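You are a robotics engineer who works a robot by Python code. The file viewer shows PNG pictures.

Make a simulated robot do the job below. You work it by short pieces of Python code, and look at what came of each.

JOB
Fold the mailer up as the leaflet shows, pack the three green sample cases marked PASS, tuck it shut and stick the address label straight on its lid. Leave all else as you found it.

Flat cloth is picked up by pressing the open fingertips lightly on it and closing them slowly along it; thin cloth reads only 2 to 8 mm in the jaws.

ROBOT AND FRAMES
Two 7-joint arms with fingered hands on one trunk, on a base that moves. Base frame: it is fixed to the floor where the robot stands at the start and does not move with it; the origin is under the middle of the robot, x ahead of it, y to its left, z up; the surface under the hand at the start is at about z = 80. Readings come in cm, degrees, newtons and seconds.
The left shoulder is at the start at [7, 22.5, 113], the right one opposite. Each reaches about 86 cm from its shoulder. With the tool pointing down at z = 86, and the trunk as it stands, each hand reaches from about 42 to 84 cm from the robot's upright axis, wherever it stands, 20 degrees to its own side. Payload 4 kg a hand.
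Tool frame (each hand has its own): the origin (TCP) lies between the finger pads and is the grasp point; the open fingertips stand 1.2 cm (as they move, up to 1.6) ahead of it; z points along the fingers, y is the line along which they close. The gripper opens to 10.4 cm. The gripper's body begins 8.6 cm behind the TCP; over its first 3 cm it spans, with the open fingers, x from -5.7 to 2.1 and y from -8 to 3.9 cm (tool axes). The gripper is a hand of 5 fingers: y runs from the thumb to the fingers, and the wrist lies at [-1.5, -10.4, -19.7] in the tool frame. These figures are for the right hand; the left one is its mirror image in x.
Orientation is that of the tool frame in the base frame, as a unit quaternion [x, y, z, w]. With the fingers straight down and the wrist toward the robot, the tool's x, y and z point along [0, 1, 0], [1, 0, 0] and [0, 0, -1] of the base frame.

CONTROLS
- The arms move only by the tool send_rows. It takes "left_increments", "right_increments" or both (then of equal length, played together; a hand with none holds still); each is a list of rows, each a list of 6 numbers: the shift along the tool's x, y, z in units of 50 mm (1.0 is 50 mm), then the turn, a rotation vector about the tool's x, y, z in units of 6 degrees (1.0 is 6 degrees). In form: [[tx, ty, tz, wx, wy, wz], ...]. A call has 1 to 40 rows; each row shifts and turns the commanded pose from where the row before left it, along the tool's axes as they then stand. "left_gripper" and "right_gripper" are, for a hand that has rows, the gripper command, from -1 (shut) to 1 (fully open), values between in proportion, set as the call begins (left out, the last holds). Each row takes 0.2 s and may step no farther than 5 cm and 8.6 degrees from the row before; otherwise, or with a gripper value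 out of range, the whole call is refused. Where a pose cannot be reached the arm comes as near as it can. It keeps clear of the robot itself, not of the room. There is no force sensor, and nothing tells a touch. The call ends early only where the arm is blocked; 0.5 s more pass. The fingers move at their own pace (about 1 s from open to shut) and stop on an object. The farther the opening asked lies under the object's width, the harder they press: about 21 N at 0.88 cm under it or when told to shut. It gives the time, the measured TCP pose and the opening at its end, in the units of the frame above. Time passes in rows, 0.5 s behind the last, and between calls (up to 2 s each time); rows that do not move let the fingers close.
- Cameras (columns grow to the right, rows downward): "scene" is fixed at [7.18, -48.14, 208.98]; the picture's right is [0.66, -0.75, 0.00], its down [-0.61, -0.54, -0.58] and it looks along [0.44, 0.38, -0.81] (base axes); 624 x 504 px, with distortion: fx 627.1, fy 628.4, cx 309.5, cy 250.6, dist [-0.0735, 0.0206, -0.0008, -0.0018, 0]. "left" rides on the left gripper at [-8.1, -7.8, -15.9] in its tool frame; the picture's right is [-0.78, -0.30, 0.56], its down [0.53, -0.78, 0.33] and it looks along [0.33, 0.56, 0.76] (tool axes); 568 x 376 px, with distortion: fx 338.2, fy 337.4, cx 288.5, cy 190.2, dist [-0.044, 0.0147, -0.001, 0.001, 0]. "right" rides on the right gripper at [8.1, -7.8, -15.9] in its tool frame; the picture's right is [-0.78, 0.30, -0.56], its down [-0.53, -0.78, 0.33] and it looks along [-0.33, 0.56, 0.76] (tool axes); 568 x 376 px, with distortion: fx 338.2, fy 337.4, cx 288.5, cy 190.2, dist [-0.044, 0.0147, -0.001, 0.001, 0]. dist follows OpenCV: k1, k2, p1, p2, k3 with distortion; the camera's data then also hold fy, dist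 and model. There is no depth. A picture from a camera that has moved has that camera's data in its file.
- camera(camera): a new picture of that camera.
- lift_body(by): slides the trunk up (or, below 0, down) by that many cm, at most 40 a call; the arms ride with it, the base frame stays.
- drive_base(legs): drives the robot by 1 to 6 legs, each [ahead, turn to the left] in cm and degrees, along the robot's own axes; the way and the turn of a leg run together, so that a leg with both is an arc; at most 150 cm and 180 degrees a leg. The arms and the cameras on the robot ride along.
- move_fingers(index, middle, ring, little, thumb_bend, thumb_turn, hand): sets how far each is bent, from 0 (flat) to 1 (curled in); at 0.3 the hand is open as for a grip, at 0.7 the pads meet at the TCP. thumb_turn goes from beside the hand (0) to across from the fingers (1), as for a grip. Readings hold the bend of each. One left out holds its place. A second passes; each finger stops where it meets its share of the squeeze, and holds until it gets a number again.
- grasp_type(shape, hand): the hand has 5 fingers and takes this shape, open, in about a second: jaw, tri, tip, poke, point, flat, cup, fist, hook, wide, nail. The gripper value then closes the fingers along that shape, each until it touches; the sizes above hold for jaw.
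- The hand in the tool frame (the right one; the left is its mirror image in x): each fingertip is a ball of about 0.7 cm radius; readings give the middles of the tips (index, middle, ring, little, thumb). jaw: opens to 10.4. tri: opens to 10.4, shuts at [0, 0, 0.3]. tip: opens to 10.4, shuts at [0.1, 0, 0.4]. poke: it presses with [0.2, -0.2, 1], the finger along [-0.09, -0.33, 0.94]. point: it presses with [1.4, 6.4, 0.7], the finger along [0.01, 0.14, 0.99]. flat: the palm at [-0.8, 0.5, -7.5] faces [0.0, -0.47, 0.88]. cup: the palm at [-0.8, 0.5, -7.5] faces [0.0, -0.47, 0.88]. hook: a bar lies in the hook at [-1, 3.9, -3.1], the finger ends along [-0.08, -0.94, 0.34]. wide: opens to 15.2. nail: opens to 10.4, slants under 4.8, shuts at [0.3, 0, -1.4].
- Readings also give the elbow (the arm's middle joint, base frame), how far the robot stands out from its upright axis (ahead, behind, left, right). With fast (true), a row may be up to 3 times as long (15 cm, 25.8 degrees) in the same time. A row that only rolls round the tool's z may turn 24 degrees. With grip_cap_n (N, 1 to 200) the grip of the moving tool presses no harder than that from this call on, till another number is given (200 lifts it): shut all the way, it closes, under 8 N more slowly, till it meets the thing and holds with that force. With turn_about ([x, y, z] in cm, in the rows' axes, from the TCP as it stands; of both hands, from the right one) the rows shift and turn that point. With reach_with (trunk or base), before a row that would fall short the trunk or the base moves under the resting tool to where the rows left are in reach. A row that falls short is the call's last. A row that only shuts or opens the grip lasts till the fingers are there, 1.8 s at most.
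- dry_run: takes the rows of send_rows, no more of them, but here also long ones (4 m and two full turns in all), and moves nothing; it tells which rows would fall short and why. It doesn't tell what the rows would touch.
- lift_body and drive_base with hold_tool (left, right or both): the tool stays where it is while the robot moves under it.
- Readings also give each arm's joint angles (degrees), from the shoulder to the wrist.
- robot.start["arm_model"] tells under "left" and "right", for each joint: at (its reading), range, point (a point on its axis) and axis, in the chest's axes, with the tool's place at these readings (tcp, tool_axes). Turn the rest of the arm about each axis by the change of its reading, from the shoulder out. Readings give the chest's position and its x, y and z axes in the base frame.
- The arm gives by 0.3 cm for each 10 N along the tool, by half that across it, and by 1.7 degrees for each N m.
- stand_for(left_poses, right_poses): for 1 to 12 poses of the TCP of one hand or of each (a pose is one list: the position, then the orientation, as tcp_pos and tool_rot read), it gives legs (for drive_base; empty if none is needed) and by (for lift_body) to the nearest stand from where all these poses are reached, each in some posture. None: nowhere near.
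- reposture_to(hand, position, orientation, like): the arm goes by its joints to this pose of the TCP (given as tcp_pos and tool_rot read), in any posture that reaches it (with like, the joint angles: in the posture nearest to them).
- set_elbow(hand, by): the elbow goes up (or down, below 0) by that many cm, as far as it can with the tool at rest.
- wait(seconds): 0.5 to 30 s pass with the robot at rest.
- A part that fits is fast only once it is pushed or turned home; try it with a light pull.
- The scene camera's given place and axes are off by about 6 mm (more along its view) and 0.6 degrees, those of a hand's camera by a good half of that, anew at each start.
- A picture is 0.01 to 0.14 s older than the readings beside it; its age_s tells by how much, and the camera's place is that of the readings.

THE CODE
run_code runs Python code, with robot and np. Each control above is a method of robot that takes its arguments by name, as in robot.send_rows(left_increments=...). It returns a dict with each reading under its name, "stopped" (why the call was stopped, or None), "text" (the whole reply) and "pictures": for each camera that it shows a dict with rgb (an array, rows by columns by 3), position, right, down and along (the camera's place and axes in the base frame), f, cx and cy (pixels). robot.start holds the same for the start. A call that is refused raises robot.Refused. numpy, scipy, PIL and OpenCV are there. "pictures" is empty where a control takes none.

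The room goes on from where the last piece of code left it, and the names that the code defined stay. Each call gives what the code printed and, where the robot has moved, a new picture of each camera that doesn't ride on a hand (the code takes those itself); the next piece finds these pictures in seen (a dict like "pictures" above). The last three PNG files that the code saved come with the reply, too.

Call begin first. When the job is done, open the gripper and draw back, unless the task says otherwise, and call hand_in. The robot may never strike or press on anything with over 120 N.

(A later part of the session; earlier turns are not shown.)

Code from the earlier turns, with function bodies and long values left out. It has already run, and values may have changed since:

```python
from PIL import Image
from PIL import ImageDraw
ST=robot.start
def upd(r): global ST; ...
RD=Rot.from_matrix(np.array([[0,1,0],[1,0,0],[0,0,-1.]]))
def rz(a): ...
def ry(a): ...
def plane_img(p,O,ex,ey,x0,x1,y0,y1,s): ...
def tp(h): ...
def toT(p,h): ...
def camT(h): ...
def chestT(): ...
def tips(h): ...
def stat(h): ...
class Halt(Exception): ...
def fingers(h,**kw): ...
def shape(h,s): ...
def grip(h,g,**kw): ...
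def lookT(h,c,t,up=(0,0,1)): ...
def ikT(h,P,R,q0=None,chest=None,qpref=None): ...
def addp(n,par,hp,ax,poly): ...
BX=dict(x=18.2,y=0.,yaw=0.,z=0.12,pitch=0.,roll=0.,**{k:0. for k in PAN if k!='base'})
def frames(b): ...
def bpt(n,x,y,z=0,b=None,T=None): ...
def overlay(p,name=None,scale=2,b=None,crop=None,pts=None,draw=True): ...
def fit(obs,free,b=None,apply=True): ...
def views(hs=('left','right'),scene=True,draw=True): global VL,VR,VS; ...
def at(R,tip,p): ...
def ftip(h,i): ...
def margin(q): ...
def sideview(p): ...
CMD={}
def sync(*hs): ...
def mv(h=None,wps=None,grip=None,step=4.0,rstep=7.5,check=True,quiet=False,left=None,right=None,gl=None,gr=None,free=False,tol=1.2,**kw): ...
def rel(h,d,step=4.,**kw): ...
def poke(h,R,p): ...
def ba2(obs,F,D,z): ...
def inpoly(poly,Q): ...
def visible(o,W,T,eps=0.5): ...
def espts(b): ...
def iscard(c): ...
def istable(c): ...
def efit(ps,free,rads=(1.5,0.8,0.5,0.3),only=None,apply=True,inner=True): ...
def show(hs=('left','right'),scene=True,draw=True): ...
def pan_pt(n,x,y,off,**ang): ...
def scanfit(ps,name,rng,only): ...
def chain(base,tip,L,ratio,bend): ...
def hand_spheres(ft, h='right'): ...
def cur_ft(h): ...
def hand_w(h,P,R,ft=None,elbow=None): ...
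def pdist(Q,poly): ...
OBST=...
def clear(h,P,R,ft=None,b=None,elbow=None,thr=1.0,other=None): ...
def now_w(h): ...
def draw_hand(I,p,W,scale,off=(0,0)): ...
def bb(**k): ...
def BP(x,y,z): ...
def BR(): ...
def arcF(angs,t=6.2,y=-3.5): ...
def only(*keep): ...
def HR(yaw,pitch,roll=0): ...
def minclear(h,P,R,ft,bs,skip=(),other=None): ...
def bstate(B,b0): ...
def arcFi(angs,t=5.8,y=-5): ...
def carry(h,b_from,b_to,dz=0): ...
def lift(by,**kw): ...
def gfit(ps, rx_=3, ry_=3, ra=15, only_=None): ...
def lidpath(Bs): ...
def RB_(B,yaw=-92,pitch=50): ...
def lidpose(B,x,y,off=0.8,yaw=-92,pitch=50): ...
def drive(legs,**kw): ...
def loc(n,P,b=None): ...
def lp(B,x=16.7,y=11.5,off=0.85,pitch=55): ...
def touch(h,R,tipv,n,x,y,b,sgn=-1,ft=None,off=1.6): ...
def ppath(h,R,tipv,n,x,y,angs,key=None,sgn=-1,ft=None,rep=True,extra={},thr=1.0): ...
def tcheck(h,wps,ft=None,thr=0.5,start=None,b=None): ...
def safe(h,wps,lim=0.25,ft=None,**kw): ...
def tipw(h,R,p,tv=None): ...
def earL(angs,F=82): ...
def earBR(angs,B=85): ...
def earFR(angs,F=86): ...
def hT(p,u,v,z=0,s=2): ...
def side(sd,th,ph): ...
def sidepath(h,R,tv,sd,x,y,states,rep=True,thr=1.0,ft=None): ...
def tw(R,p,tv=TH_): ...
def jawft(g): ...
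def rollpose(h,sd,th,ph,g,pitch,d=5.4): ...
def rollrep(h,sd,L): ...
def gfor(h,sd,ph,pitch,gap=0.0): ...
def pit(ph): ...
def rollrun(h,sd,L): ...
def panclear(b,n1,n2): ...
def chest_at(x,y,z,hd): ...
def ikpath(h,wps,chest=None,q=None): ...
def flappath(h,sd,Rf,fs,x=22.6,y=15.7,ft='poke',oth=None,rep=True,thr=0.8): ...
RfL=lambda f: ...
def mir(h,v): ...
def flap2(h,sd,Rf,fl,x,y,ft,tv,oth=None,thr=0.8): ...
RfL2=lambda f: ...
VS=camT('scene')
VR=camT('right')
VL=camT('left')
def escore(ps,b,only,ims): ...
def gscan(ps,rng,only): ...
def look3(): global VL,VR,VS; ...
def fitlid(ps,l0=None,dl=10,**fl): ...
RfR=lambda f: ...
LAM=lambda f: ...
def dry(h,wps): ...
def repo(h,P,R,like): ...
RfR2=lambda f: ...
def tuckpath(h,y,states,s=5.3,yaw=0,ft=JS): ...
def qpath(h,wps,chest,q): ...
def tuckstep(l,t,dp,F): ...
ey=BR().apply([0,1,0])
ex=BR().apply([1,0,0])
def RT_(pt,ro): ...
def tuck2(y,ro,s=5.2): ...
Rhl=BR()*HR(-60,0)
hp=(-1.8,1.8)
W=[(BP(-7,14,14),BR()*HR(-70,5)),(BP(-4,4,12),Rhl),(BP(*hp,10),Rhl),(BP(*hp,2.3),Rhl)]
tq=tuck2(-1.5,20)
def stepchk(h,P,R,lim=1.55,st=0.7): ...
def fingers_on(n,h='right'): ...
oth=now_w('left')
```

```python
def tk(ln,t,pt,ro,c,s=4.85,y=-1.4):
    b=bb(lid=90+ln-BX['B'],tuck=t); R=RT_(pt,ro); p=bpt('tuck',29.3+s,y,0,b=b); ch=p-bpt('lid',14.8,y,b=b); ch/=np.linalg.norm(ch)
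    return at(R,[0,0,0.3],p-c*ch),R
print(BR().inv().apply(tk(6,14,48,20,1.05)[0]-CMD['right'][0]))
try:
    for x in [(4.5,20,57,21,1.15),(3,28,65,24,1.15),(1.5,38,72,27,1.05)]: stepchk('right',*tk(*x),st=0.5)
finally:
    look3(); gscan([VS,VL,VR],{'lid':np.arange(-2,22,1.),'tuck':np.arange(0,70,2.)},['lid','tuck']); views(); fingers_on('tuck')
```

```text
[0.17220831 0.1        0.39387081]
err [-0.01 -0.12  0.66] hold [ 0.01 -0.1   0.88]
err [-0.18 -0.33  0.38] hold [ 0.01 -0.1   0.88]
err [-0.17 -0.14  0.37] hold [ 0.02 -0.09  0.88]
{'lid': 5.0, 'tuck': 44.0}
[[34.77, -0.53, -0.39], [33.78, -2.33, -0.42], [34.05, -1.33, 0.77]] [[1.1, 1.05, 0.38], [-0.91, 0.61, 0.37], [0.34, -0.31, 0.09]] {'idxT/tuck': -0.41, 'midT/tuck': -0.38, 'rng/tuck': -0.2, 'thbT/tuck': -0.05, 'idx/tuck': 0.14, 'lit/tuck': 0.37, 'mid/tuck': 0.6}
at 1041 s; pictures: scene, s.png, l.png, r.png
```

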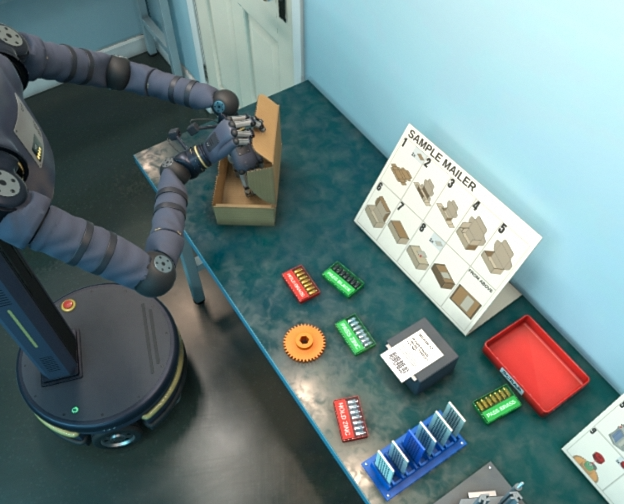

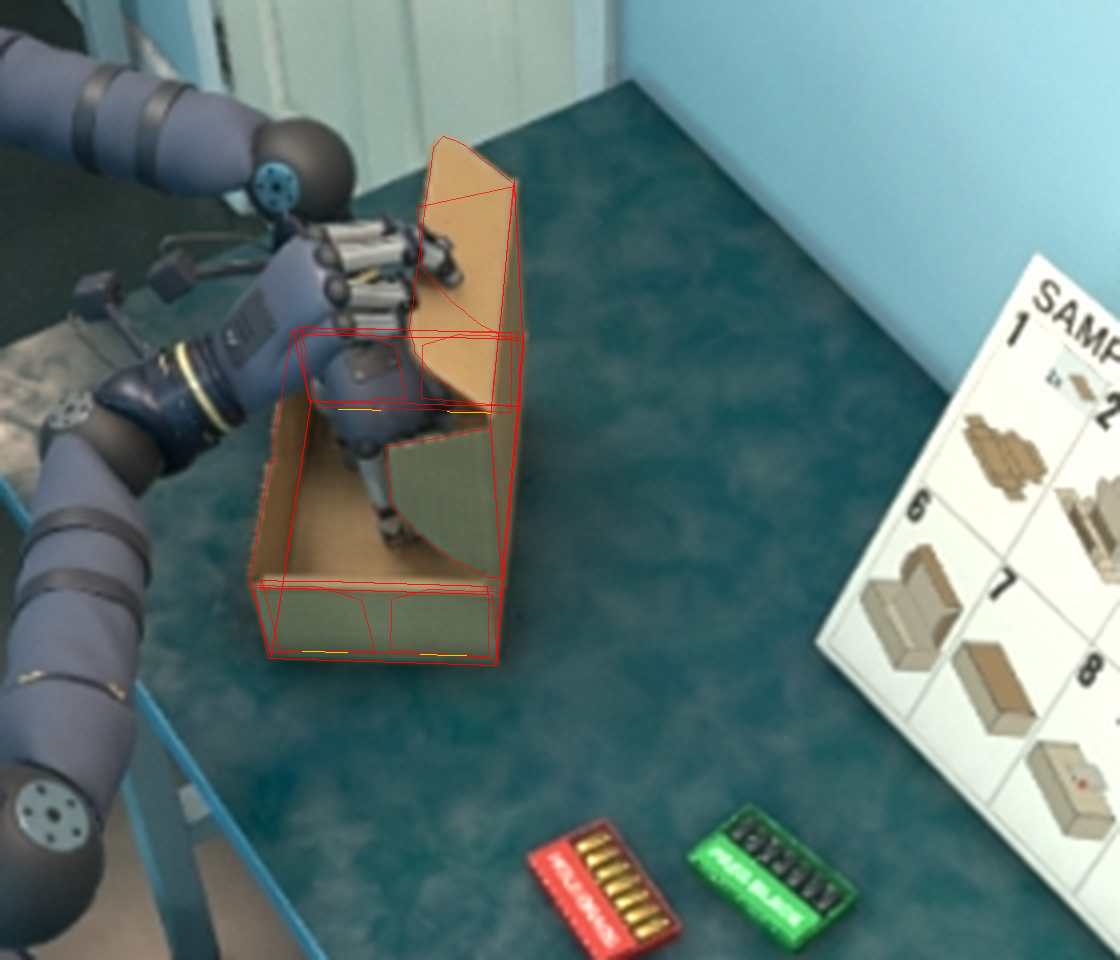

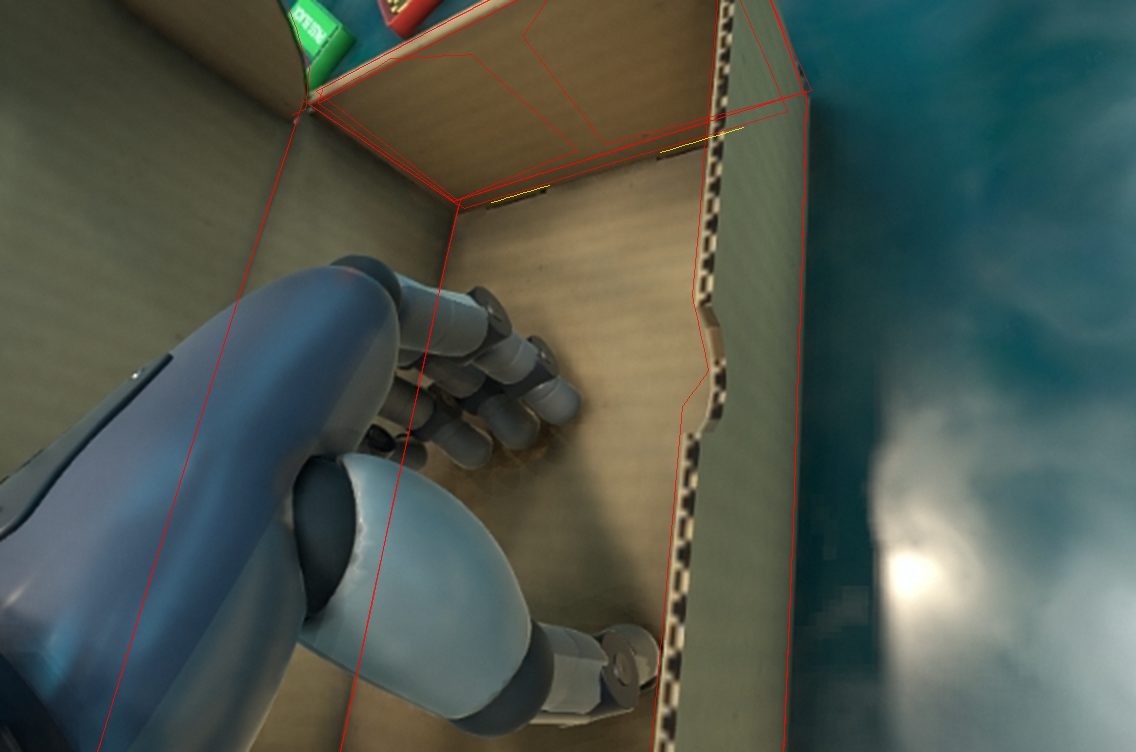

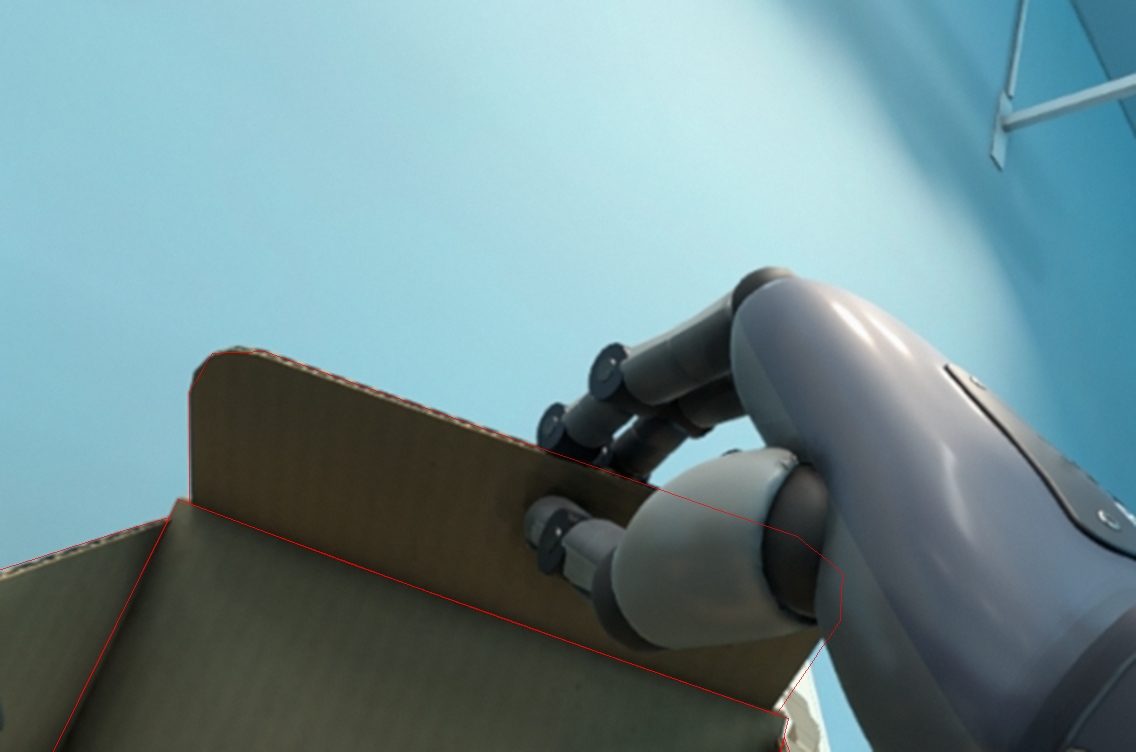

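```python
seq=[(0,56,72,29,0.45),(0,70,72,30,0.35),(0,84,72,31,0.3),(0,98,72,32,0.3)]
print([clear('right',*tk(*x),cur_ft('right'),thr=3,other=oth).get('cam/OTHER') for x in seq])
for x in seq: stepchk('right',*tk(*x),st=0.6)
look3(); gscan([VS,VL,VR],{'lid':np.arange(-2,12,1.),'tuck':np.arange(80,116,2.)},['lid','tuck']); overlay(VR,'a.png',2); fingers_on('tuck')
mv('right',[tk(*x)+(0.8,) for x in [(0,84,72,31,0.1),(-1,70,72,30,0),(-1.5,60,70,30,0)]])
grip('right',-0.45); upd(robot.wait(seconds=1))
P,R=CMD['right']; u=BR().apply([-np.sin(np.radians(60)),0,np.cos(np.radians(60))])
mv('right',[(P+2*u-1*ey,R),(P+5*u-4*ey,R)],free=True)
look3(); gscan([VS,VL,VR],{'lid':np.arange(-4,10,.5),'tuck':np.arange(40,80,1.)},['lid','tuck']); views()
```

```text
[2.59, 2.73, 2.85, 2.99]
err [-0.09 -0.15  0.68] hold [ 0.02 -0.08  0.88]
err [-0.23 -0.22  0.49] hold [-0.04 -0.25  0.88]
err [-0.15  0.02  0.63] hold [-0.04 -0.24  0.88]
err [-0.04  0.    0.77] hold [-0.05 -0.23  0.88]
{'lid': 4.0, 'tuck': 92.0}
[[34.59, -0.71, -0.41], [33.54, -1.91, -0.48], [34.56, -1.52, 0.84]] [[0.81, 0.39, 0.3], [-0.72, 0.78, 0.5], [-0.1, -0.79, 0.22]] {'idxT/tuck': -0.39, 'midT/tuck': -0.32, 'thbT/tuck': 0.02, 'thb/tuck': 0.3, 'rng/tuck': 0.33, 'lit/tuck': 0.53}
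right P [23.18 -4.95 24.48] err [ 0.07 -0.16 -0.11] 0.2 open 0.0 J [48, 20, -83, 99, -61, -71, 110]
right P [17.36 -5.71 27.12] err [-0.02 -0.07  0.03] 0.2 open 2.76 J [46, 27, -84, 113, -61, -76, 103]
{'lid': 1.0, 'tuck': 55.0}
at 1050 s; pictures: scene, s.png, l.png, r.png
```

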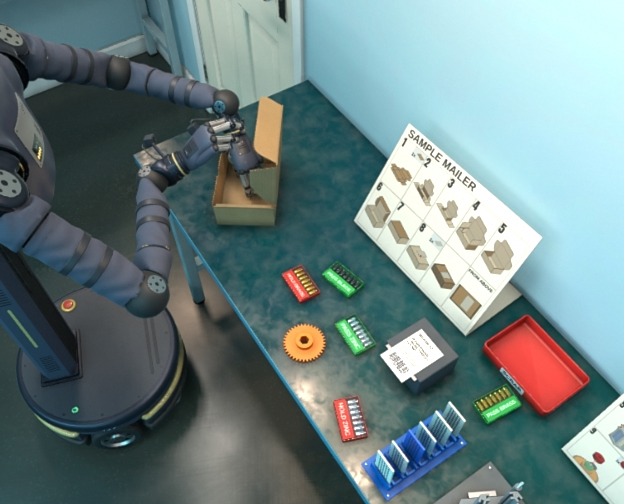

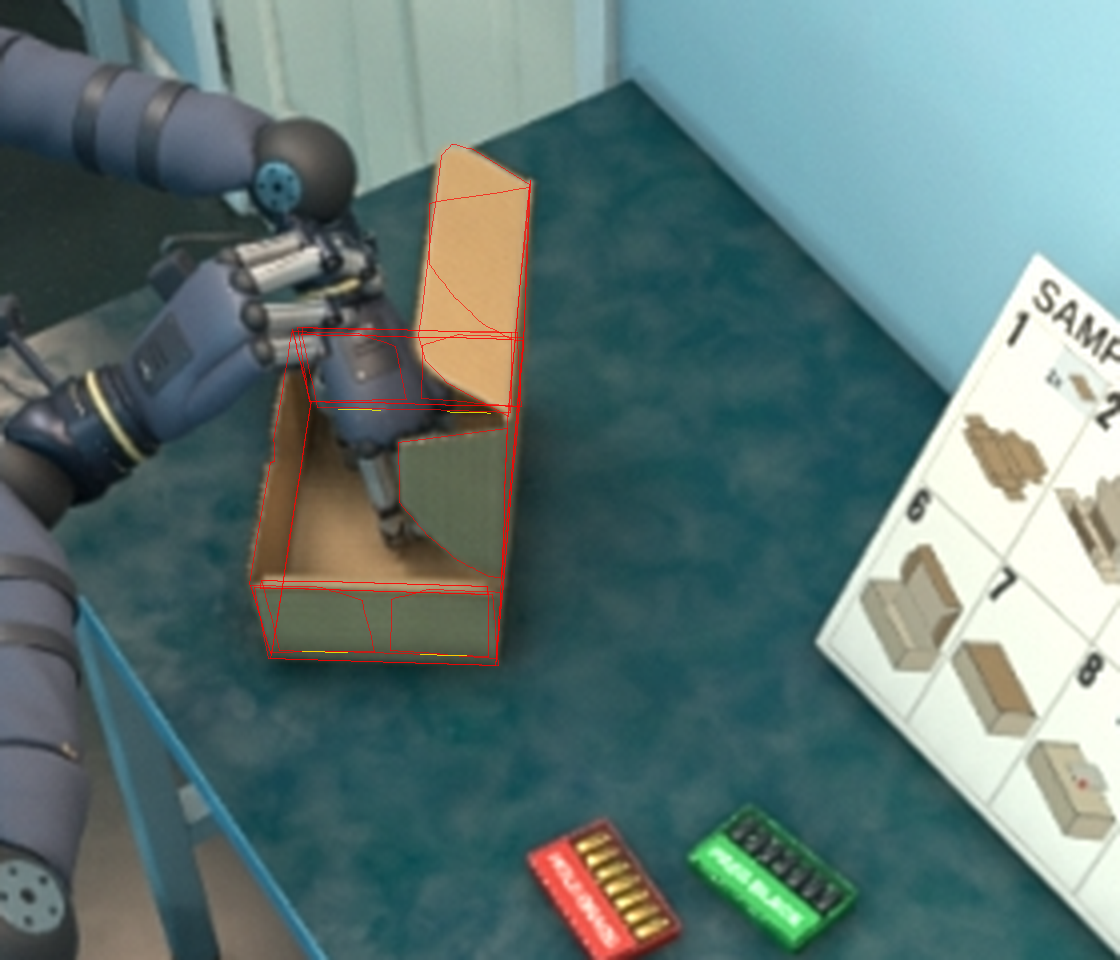

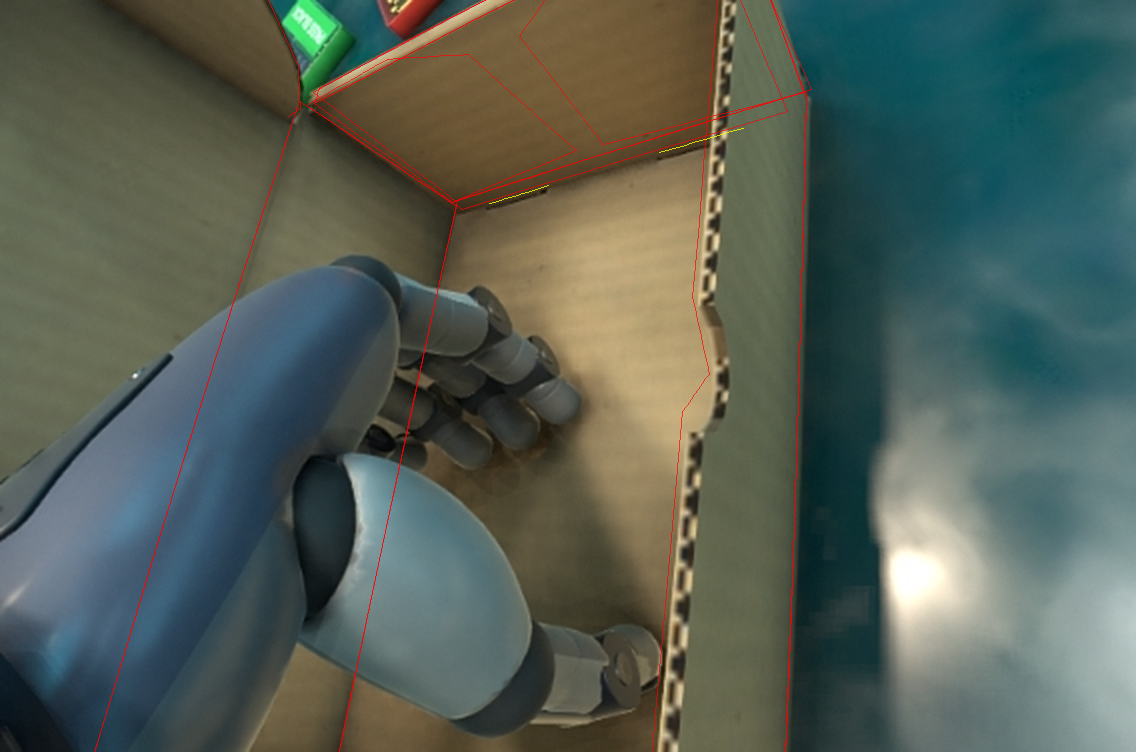

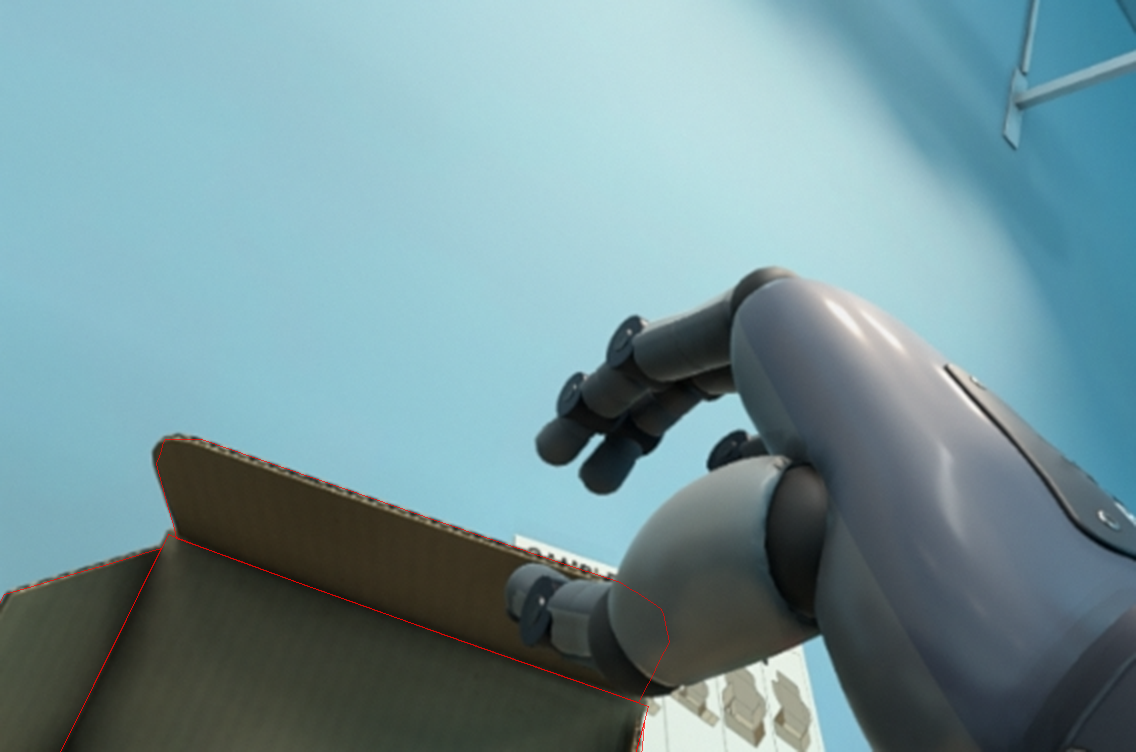

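```python
P,R=CMD['right']; safe('right',[(P-8*ey-2*ex+[0,0,2],BR()*HR(25,40))])
P,R=CMD['left']; mv('left',[(P+[0,0,2],R,1.0)],free=True)
safe('left',[(BP(-2.3,1.8,7),R),(BP(-3,2,10.5),R),(BP(-6,10,12),R),(BP(-5,24,14),BR()*HR(-60,15)),(np.array([22,33,20.]),HR(-60,20))])
grip('right',-0.4)
Rf=BR()*HR(0,5)
W=[(BP(-8,-3,13),Rf)]
print(dry('right',W)); safe('right',W)
look3(); efit([VS,VL,VR],['x','y','yaw','F'],rads=(0.5,0.3)); views()
old=dict(BX); pth=[]
for s in np.linspace(0,1,6):
    BX.update(x=old['x']+(22-old['x'])*s,y=old['y']+(-1-old['y'])*s,yaw=old['yaw']+(38-old['yaw'])*s); pth.append((BP(-7.7,-3,5),BR()*HR(0,5)))
BX.update(old); print(ikpath('right',pth))
```

```text
right P [ 11.33 -11.29  29.09] err [ 0.02 -0.03 -0.01] 0.41 open 2.76 J [56, 38, -72, 137, -8, -88, 74]
left P [20.28  1.13  2.75] err [-0.06 -0.11  0.15] 0.32 open 6.29 J [46, 27, -56, 76, 76, -62, -46]
left P [21.94 32.89 20.31] err [-0.06 -0.11  0.31] 0.27 open 6.29 J [8, 96, -30, 106, 152, -27, -76]
every row is in reach
right P [12.32  1.11 12.87] err [-0.11  0.15 -0.13] 0.26 open 2.92 J [47, 2, -71, 101, 3, -112, 84]
{'x': 20.81, 'y': -1.14, 'yaw': -35.27, 'F': 84.94} n [334, 235, 214] med 0.73
(16.0, [29, -1, -61, 94, -17, -99, 73], [47, 27, -64, 87, 57, -49, -7])
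at 1058 s; pictures: scene, s.png, l.png, r.png
```

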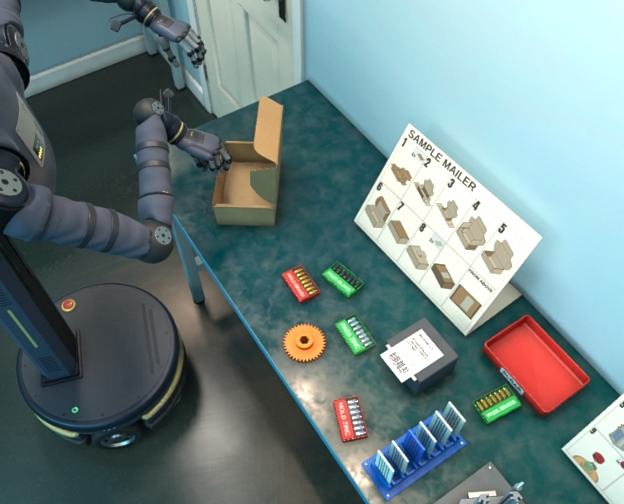

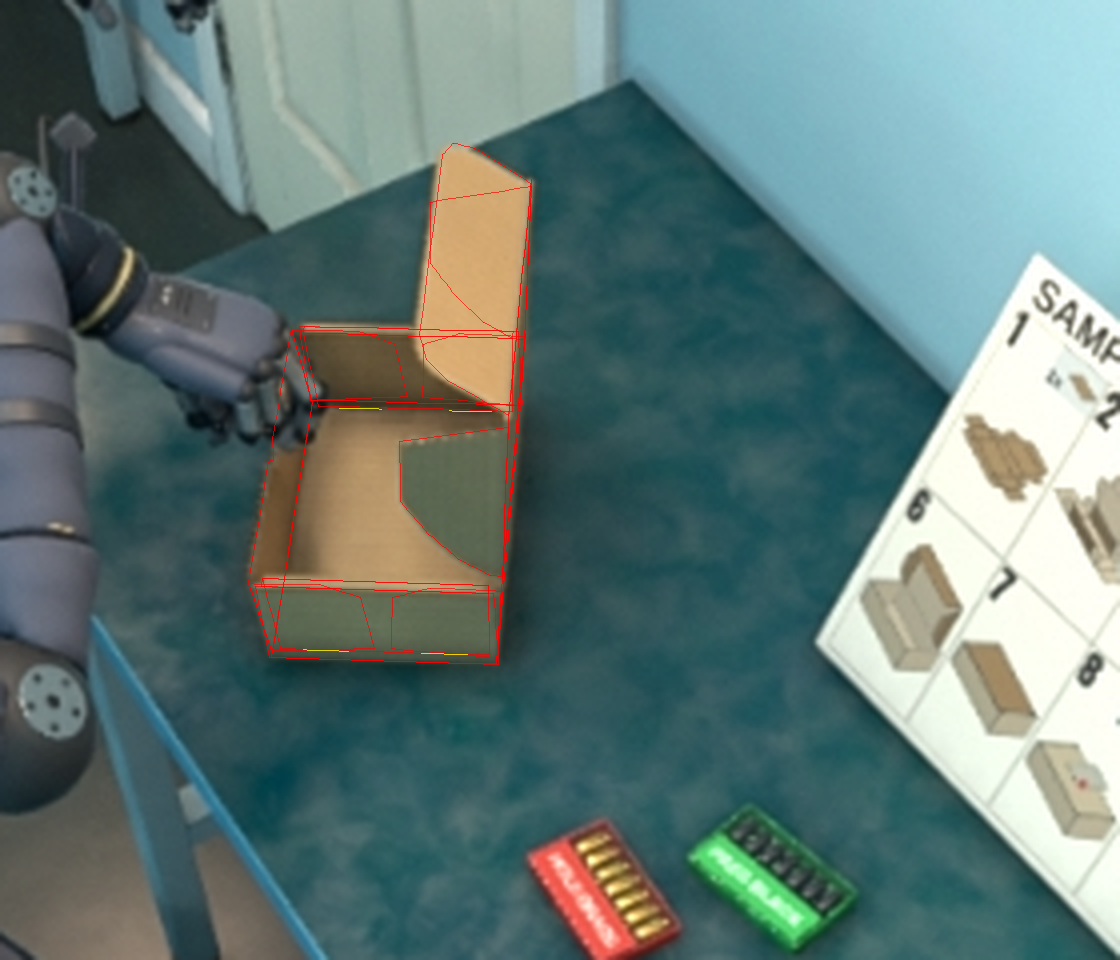

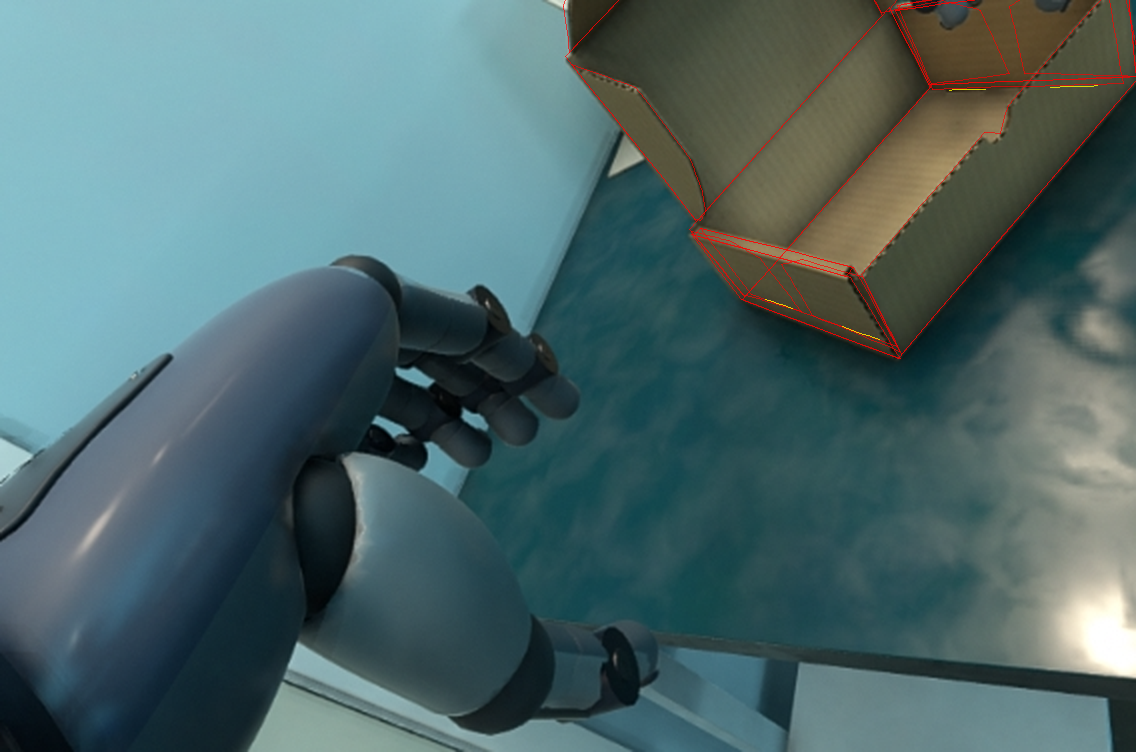

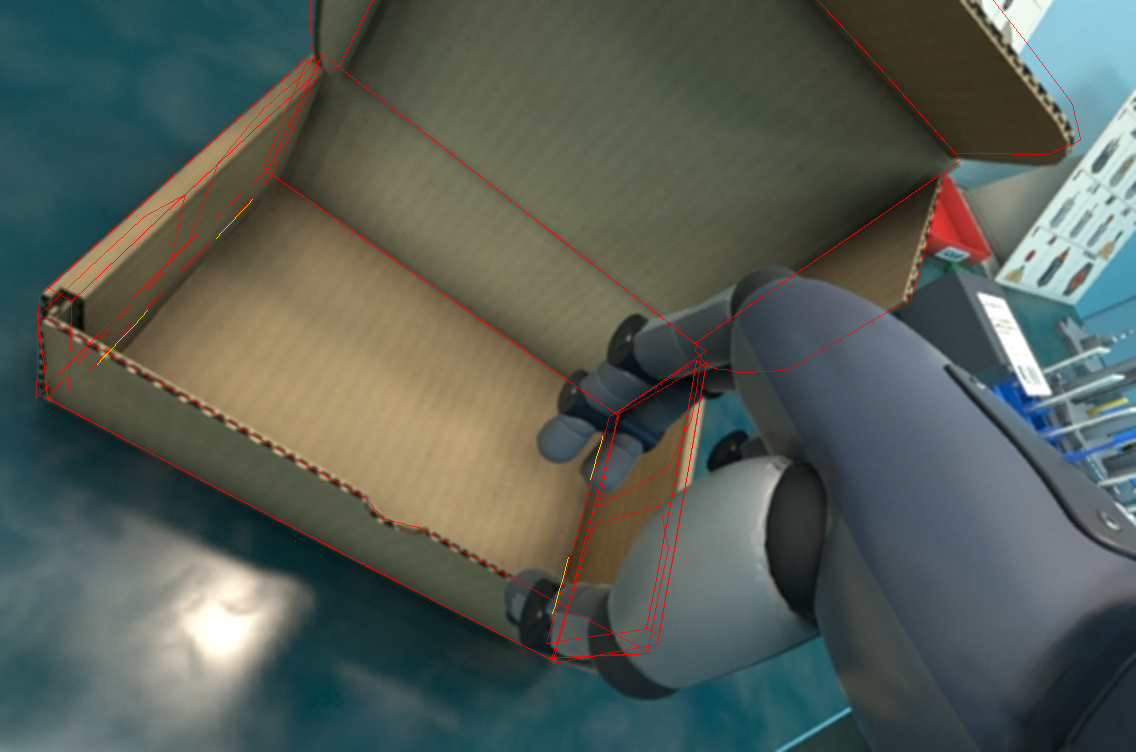

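```python
Pf=BP(-7.9,-3,5.6)
print(tcheck('right',[(Pf,Rf)]))
safe('right',[(Pf,Rf,2)])
grip('right',-1,grip_cap_n=12); upd(robot.wait(seconds=1))
old=dict(BX); pth=[]
for s in np.linspace(0,1,9)[1:]:
    BX.update(x=old['x']+(22-old['x'])*s,y=old['y']+(-1-old['y'])*s,yaw=old['yaw']+(38-old['yaw'])*s); pth.append((BP(-7.9,-3,5.7),BR()*HR(0,5),4,3))
mv('right',pth)
grip('right',-0.4,grip_cap_n=200); upd(robot.wait(seconds=1))
mv('right',[(BP(-8,-3,13),BR()*HR(0,5))],free=True)
look3(); efit([VS,VL,VR],['x','y','yaw'],rads=(1.5,1,0.5,0.3)); views()
```

```text
{}
right P [12.47  0.81  5.54] err [-0.16 -0.16 -0.06] 0.26 open 2.92 J [41, 4, -74, 95, -2, -102, 87]
right P [17.6  -8.27  5.57] err [-0.02 -0.04 -0.13] 0.4 open 0.0 J [61, 31, -84, 88, 64, -38, 3]
right P [17.59 -8.15 13.01] err [0.05 0.14 0.01] 0.35 open 2.8 J [68, 34, -82, 95, 67, -45, 7]
{'x': 22.92, 'y': -1.02, 'yaw': 32.33} n [273, 294, 133] med 0.59
at 1071 s; pictures: scene, s.png, l.png, r.png
```

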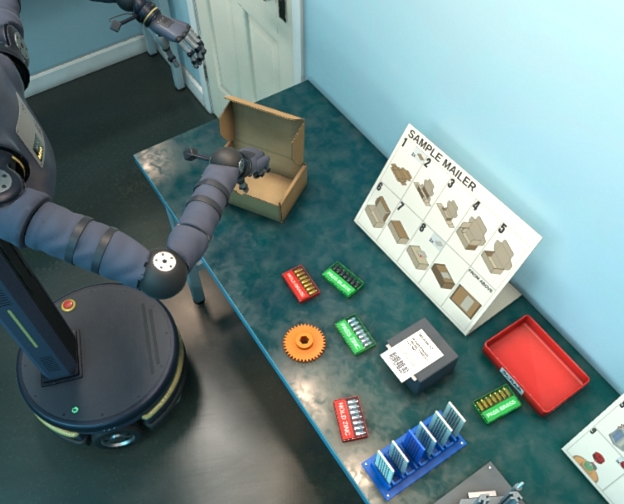

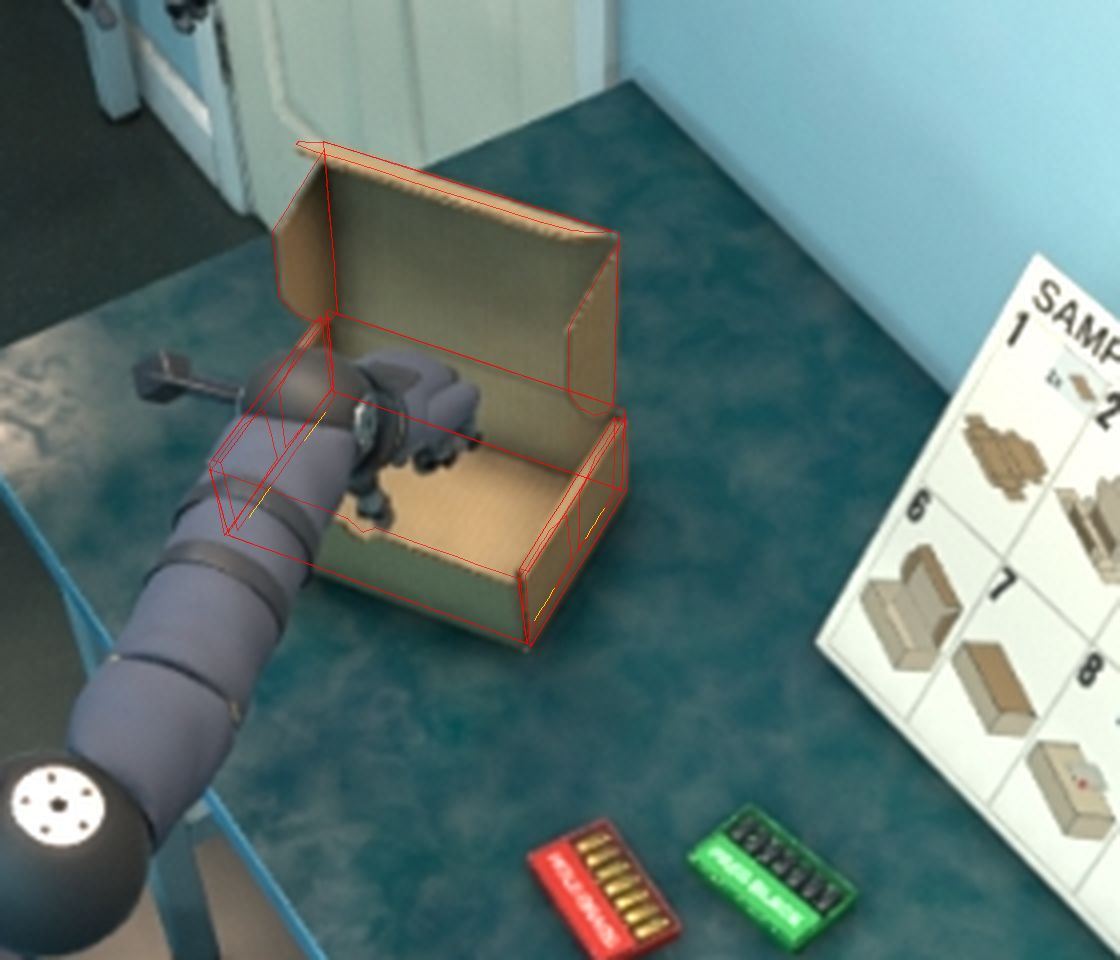

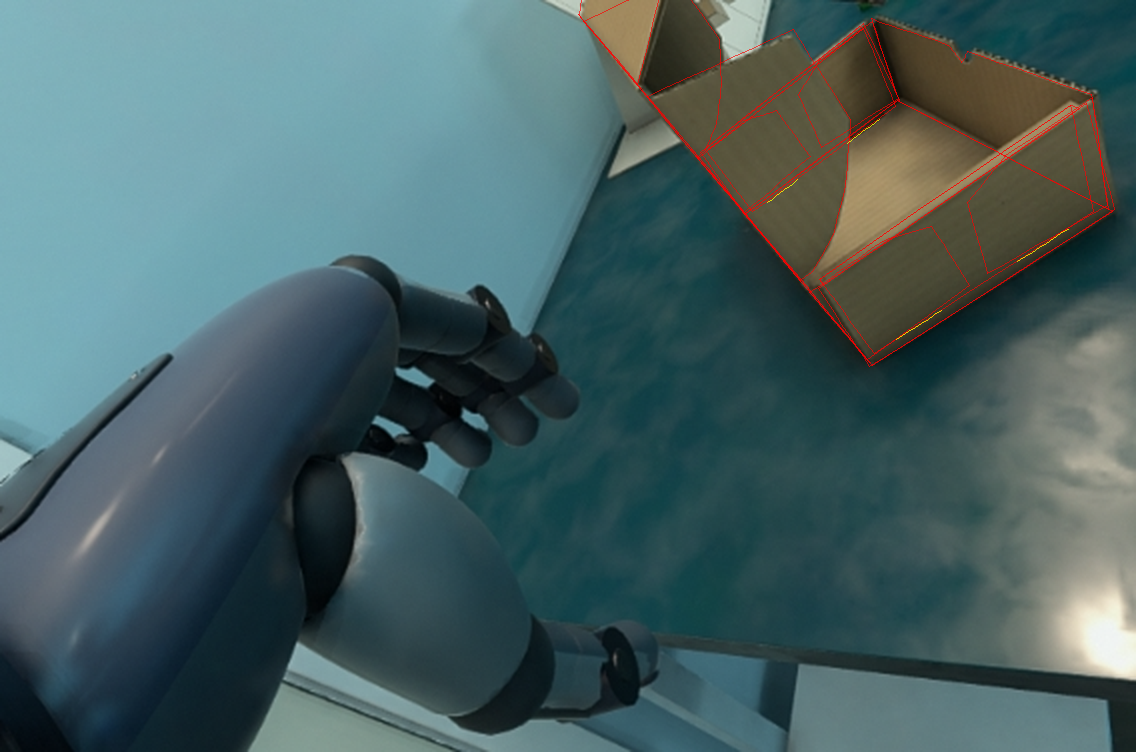

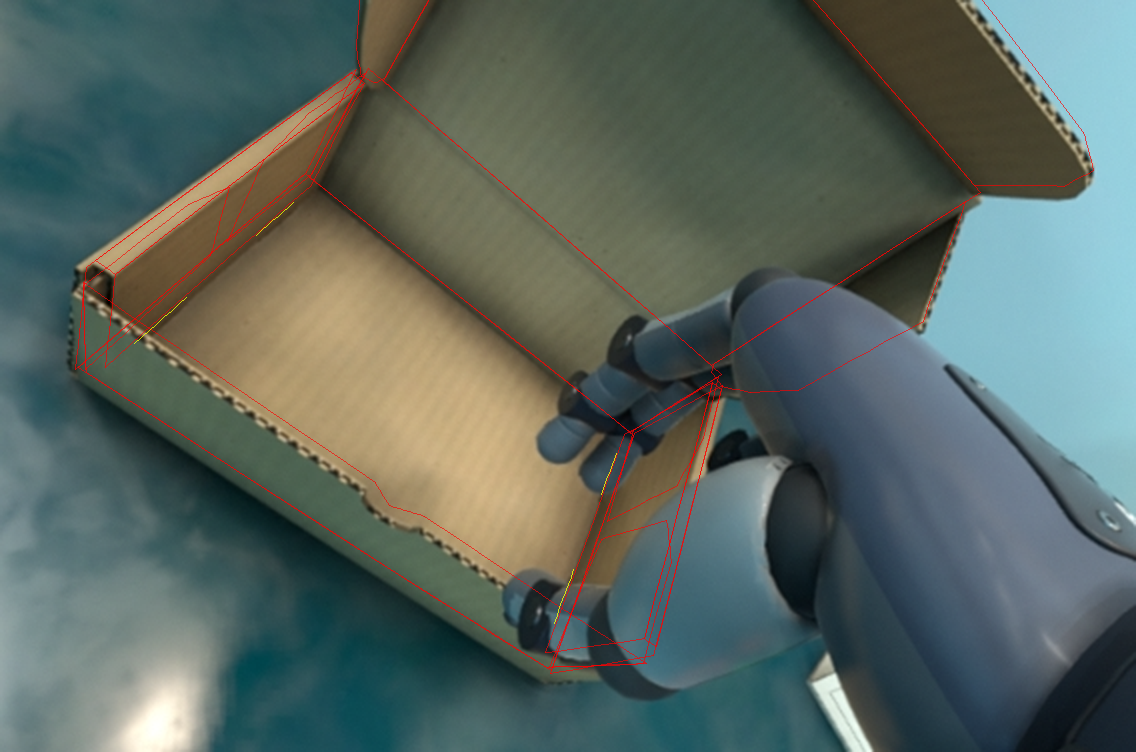

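```python
BX.update(x=22.7,y=-1.2,tuck=58)
def topview(p,z,x0,x1,y0,y1,s,name,grid=5):
    im=plane_img(p,[0,0,z],[1,0,0],[0,1,0],x0,x1,y0,y1,s); I=Image.fromarray(im); d=ImageDraw.Draw(I,'RGBA')
    for x in np.arange(np.ceil(x0/grid)*grid,x1,grid): d.line([(0,(x1-x)*s),(I.width,(x1-x)*s)],fill=(255,255,0,70)); d.text((2,(x1-x)*s),'%g'%x,fill=(255,255,0))
    for y in np.arange(np.ceil(y0/grid)*grid,y1,grid): d.line([((y1-y)*s,0),((y1-y)*s,I.height)],fill=(255,255,0,70)); d.text(((y1-y)*s+2,2),'%g'%y,fill=(255,255,0))
    if name: I.save(name)
    return I
topview(VS,2,-2,58,-100,-20,14,'a.png')
```

```text
at 1071 s; pictures: a.png
```

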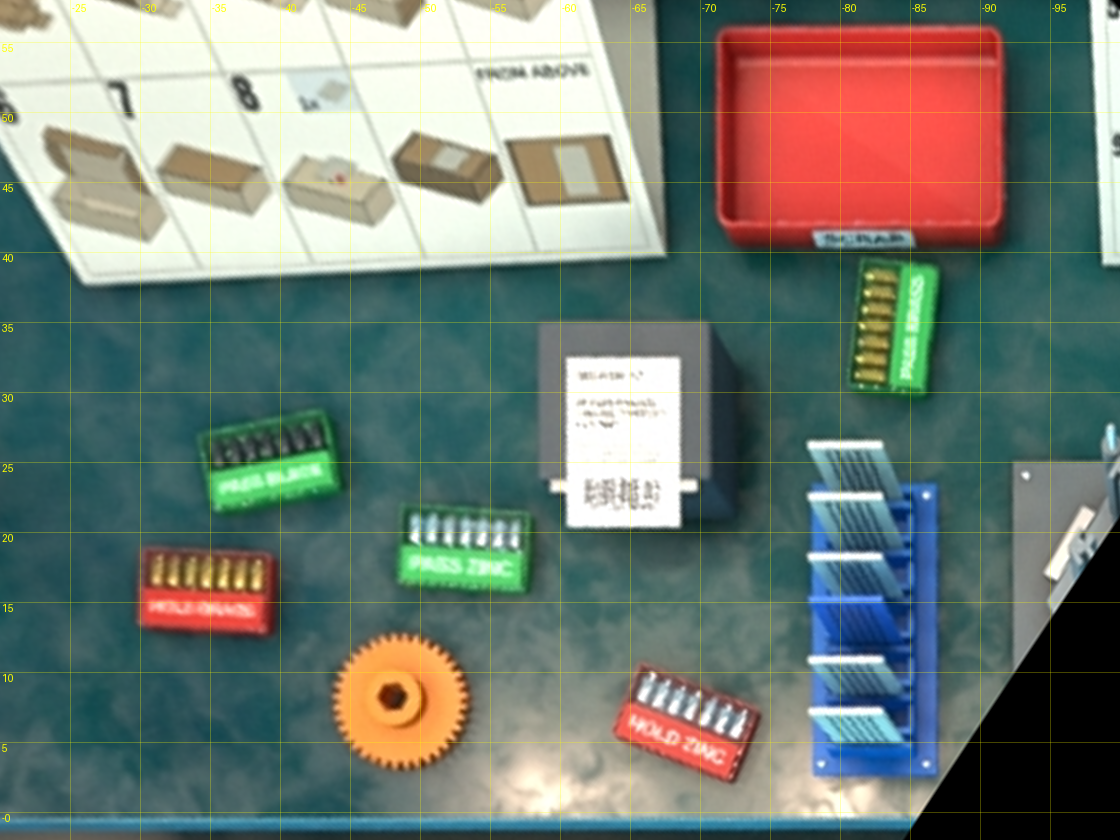

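```python
def hdg(): c=chestT()[1]; return np.degrees(np.arctan2(c[1,0],c[0,0]))
def RP(a,l,z): c=chestT()[0]; v=rz(hdg()).apply([a,l,0]); return np.array([c[0]+v[0],c[1]+v[1],z])
def parkpose(h,z=37):
    s=1 if h=='left' else -1
    return RP(44,s*24,z),HR(hdg()-s*30,45)
for h in ('left','right'):
    P,R=parkpose(h); print(h,ikpath(h,[(P,R)],q=[20,25,-20,110,60,-60,0]),dry(h,[(P,R)]),tcheck(h,[(P,R)]))
OBST.update(redcase=([13,-39.8,0],[19,-29.7,2.2]),black=([21.4,-44.5,0],[28.7,-34,2.2]),zinc=([15.7,-58,0],[22,-48.3,2.2]),gear=([3,-53.5,0],[12.9,-43.6,3.2]),
  disp=([19,-72,0],[34.5,-57,8.3]),red2=([2,-74.5,0],[10.6,-63.7,2.2]),rack=([2.5,-87.2,0],[24.5,-77,12.5]),tray=([40.3,-92,0],[56,-71,5.5]),leaflet=([38,-68,0],[60,-24.5,28]),leaf2=([38,-140,0],[60,-97,28]),tool=([0,-125,0],[26,-92,22]))
for st in [(-30,-22,0),(-30,-28,0),(-30,-25,10),(-30,-25,-10)]:
  for z in (38,46):
    ch=chest_at(st[0],st[1],z,st[2]); q0=[45,20,-55,100,60,-70,0]
    print(st,z,[ikpath('right',[w],ch,q0)[0] for w in [([25,-39.3,1.3],HR(102,0)),([18.8,-52,1.3],HR(-3,0)),(BP(0,6,1.5),BR()*RD),(BP(0,-6,1.5),BR()*RD),(BP(-2,6,12),BR()*RD)]])
```

```text
left (-1.3, [-5, 48, 28, 143, 68, -52, 5], [-5, 48, 28, 143, 68, -52, 5]) every row is in reach {}
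right (-1.2, [-5, 47, 28, 143, 69, -52, 5], [-5, 47, 28, 143, 69, -52, 5]) every row is in reach {}
(-30, -22, 0) 38 [37.0, 26.4, 6.3, 21.5, 9.9]
(-30, -22, 0) 46 [39.4, 36.1, 3.4, 18.4, 9.4]
(-30, -28, 0) 38 [39.5, 24.4, -9.3, 10.6, -3.3]
(-30, -28, 0) 46 [42.1, 34.2, -14.4, 6.4, -4.6]
(-30, -25, 10) 38 [41.0, 18.9, 13.5, 29.5, 17.1]
(-30, -25, 10) 46 [43.7, 29.0, 10.5, 26.2, 16.2]
(-30, -25, -10) 38 [35.5, 32.7, -15.6, 1.9, -10.2]
(-30, -25, -10) 46 [33.2, 42.2, -21.9, -5.1, -11.3]
at 1071 s; pictures: scene
```

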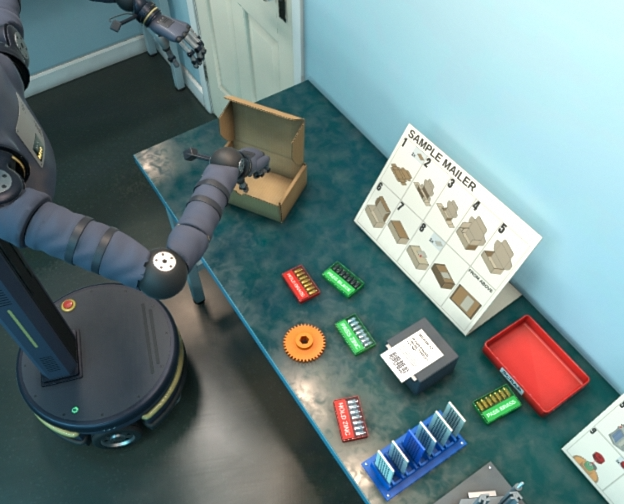

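```python
def parkpose(h,z=34):
    s=1 if h=='left' else -1
    return RP(50,s*24,z),HR(hdg()-s*35,35)
def park(h,via=[]):
    P,R=parkpose(h); safe(h,via+[(P,R)])
    q=ST[h+'_joint angles']
    if q[1]>75:
        q2,e1,e2=ikT(h,P,R,[20,40,-10,120,80,-60,-10]); repo(h,P,R,q2)
def goto(x,y,hd,back=False):
    c=chestT()[0]; d=np.array([x,y])-c[:2]; a=np.degrees(np.arctan2(d[1],d[0]))+(180 if back else 0); w=lambda v:(v+180)%360-180
    legs=[[0,float(w(a-hdg()))],[float(np.linalg.norm(d))*(-1 if back else 1),0],[0,float(w(hd-a))]]
    print(np.round(legs,1).tolist()); return drive(legs)
park('right',[(BP(-12,-8,22),BR()*HR(0,10))]); park('left')
goto(-30,-22,8)
```

```text
right P [  4.96 -27.3   33.9 ] err [-0.03 -0.14 -0.1 ] 0.33 open 2.8 J [66, 89, -66, 129, 74, -20, 17]
right P [  4.92 -27.24  33.98] open 2.8 bend [0.58, 0.58, 0.95, 0.96, 0.59, 1.0] J [9, 71, 1, 129, 76, -38, 6]
left P [19.92 19.   34.15] err [0.26 0.36 0.15] 0.24 open 6.29 J [-8, 111, -3, 129, 140, 5, -38]
left P [19.66 18.68 33.87] open 6.29 bend [0.46, 0.46, 0.46, 0.46, 0.46, 0.99] J [10, 70, 1, 129, 75, -39, 6]
[[0.0, -63.1], [33.4, 0.0], [0.0, 88.9]]
chest [-30.  -21.9  44.3] 8.9
at 1089 s; pictures: scene
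```

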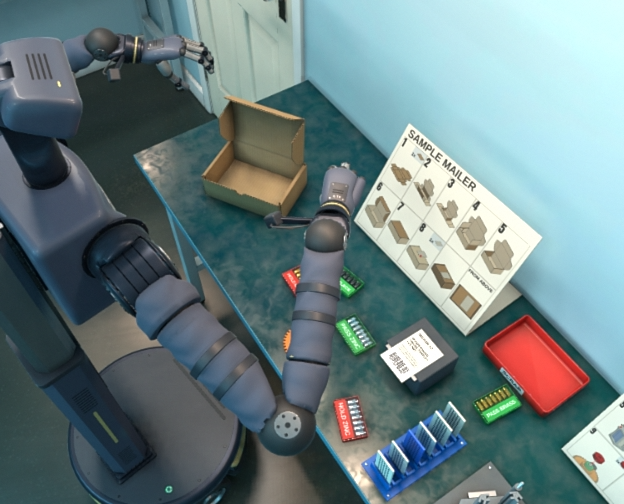

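```python
grip('right',1)
safe('right',[([22,-47,16],HR(70,0))]); CA=camT('right')
safe('right',[([25,-39.3,9],HR(102,0))]); CB=camT('right')
overlay(CA,'a.png',2,draw=False); overlay(CB,'b.png',2,draw=False)
A=topview(CA,2,17,33,-48,-30,30,None,grid=1); B_=topview(CB,2,17,33,-48,-30,30,None,grid=1)
I=Image.new('RGB',(A.width*2,A.height)); I.paste(A,(0,0)); I.paste(B_,(A.width,0)); I.save('c.png'); print(cur_ft('right'))
```

```text
right P [ 22.02 -47.14  15.84] err [ 0.02 -0.14 -0.16] 0.13 open 9.74 J [24, 66, -22, 103, 93, -70, -42]
right P [ 25.16 -39.21   8.94] err [ 0.16  0.09 -0.06] 0.27 open 9.74 J [40, 44, -36, 81, 90, -86, -74]
[[ 0.74  5.56  0.44]
 [-0.96  5.85  0.43]
 [-2.44 -0.65 -5.65]
 [-3.64 -0.88 -6.17]
 [-0.07 -5.89  0.2 ]]
at 1100 s; pictures: scene, a.png, b.png, c.png
```

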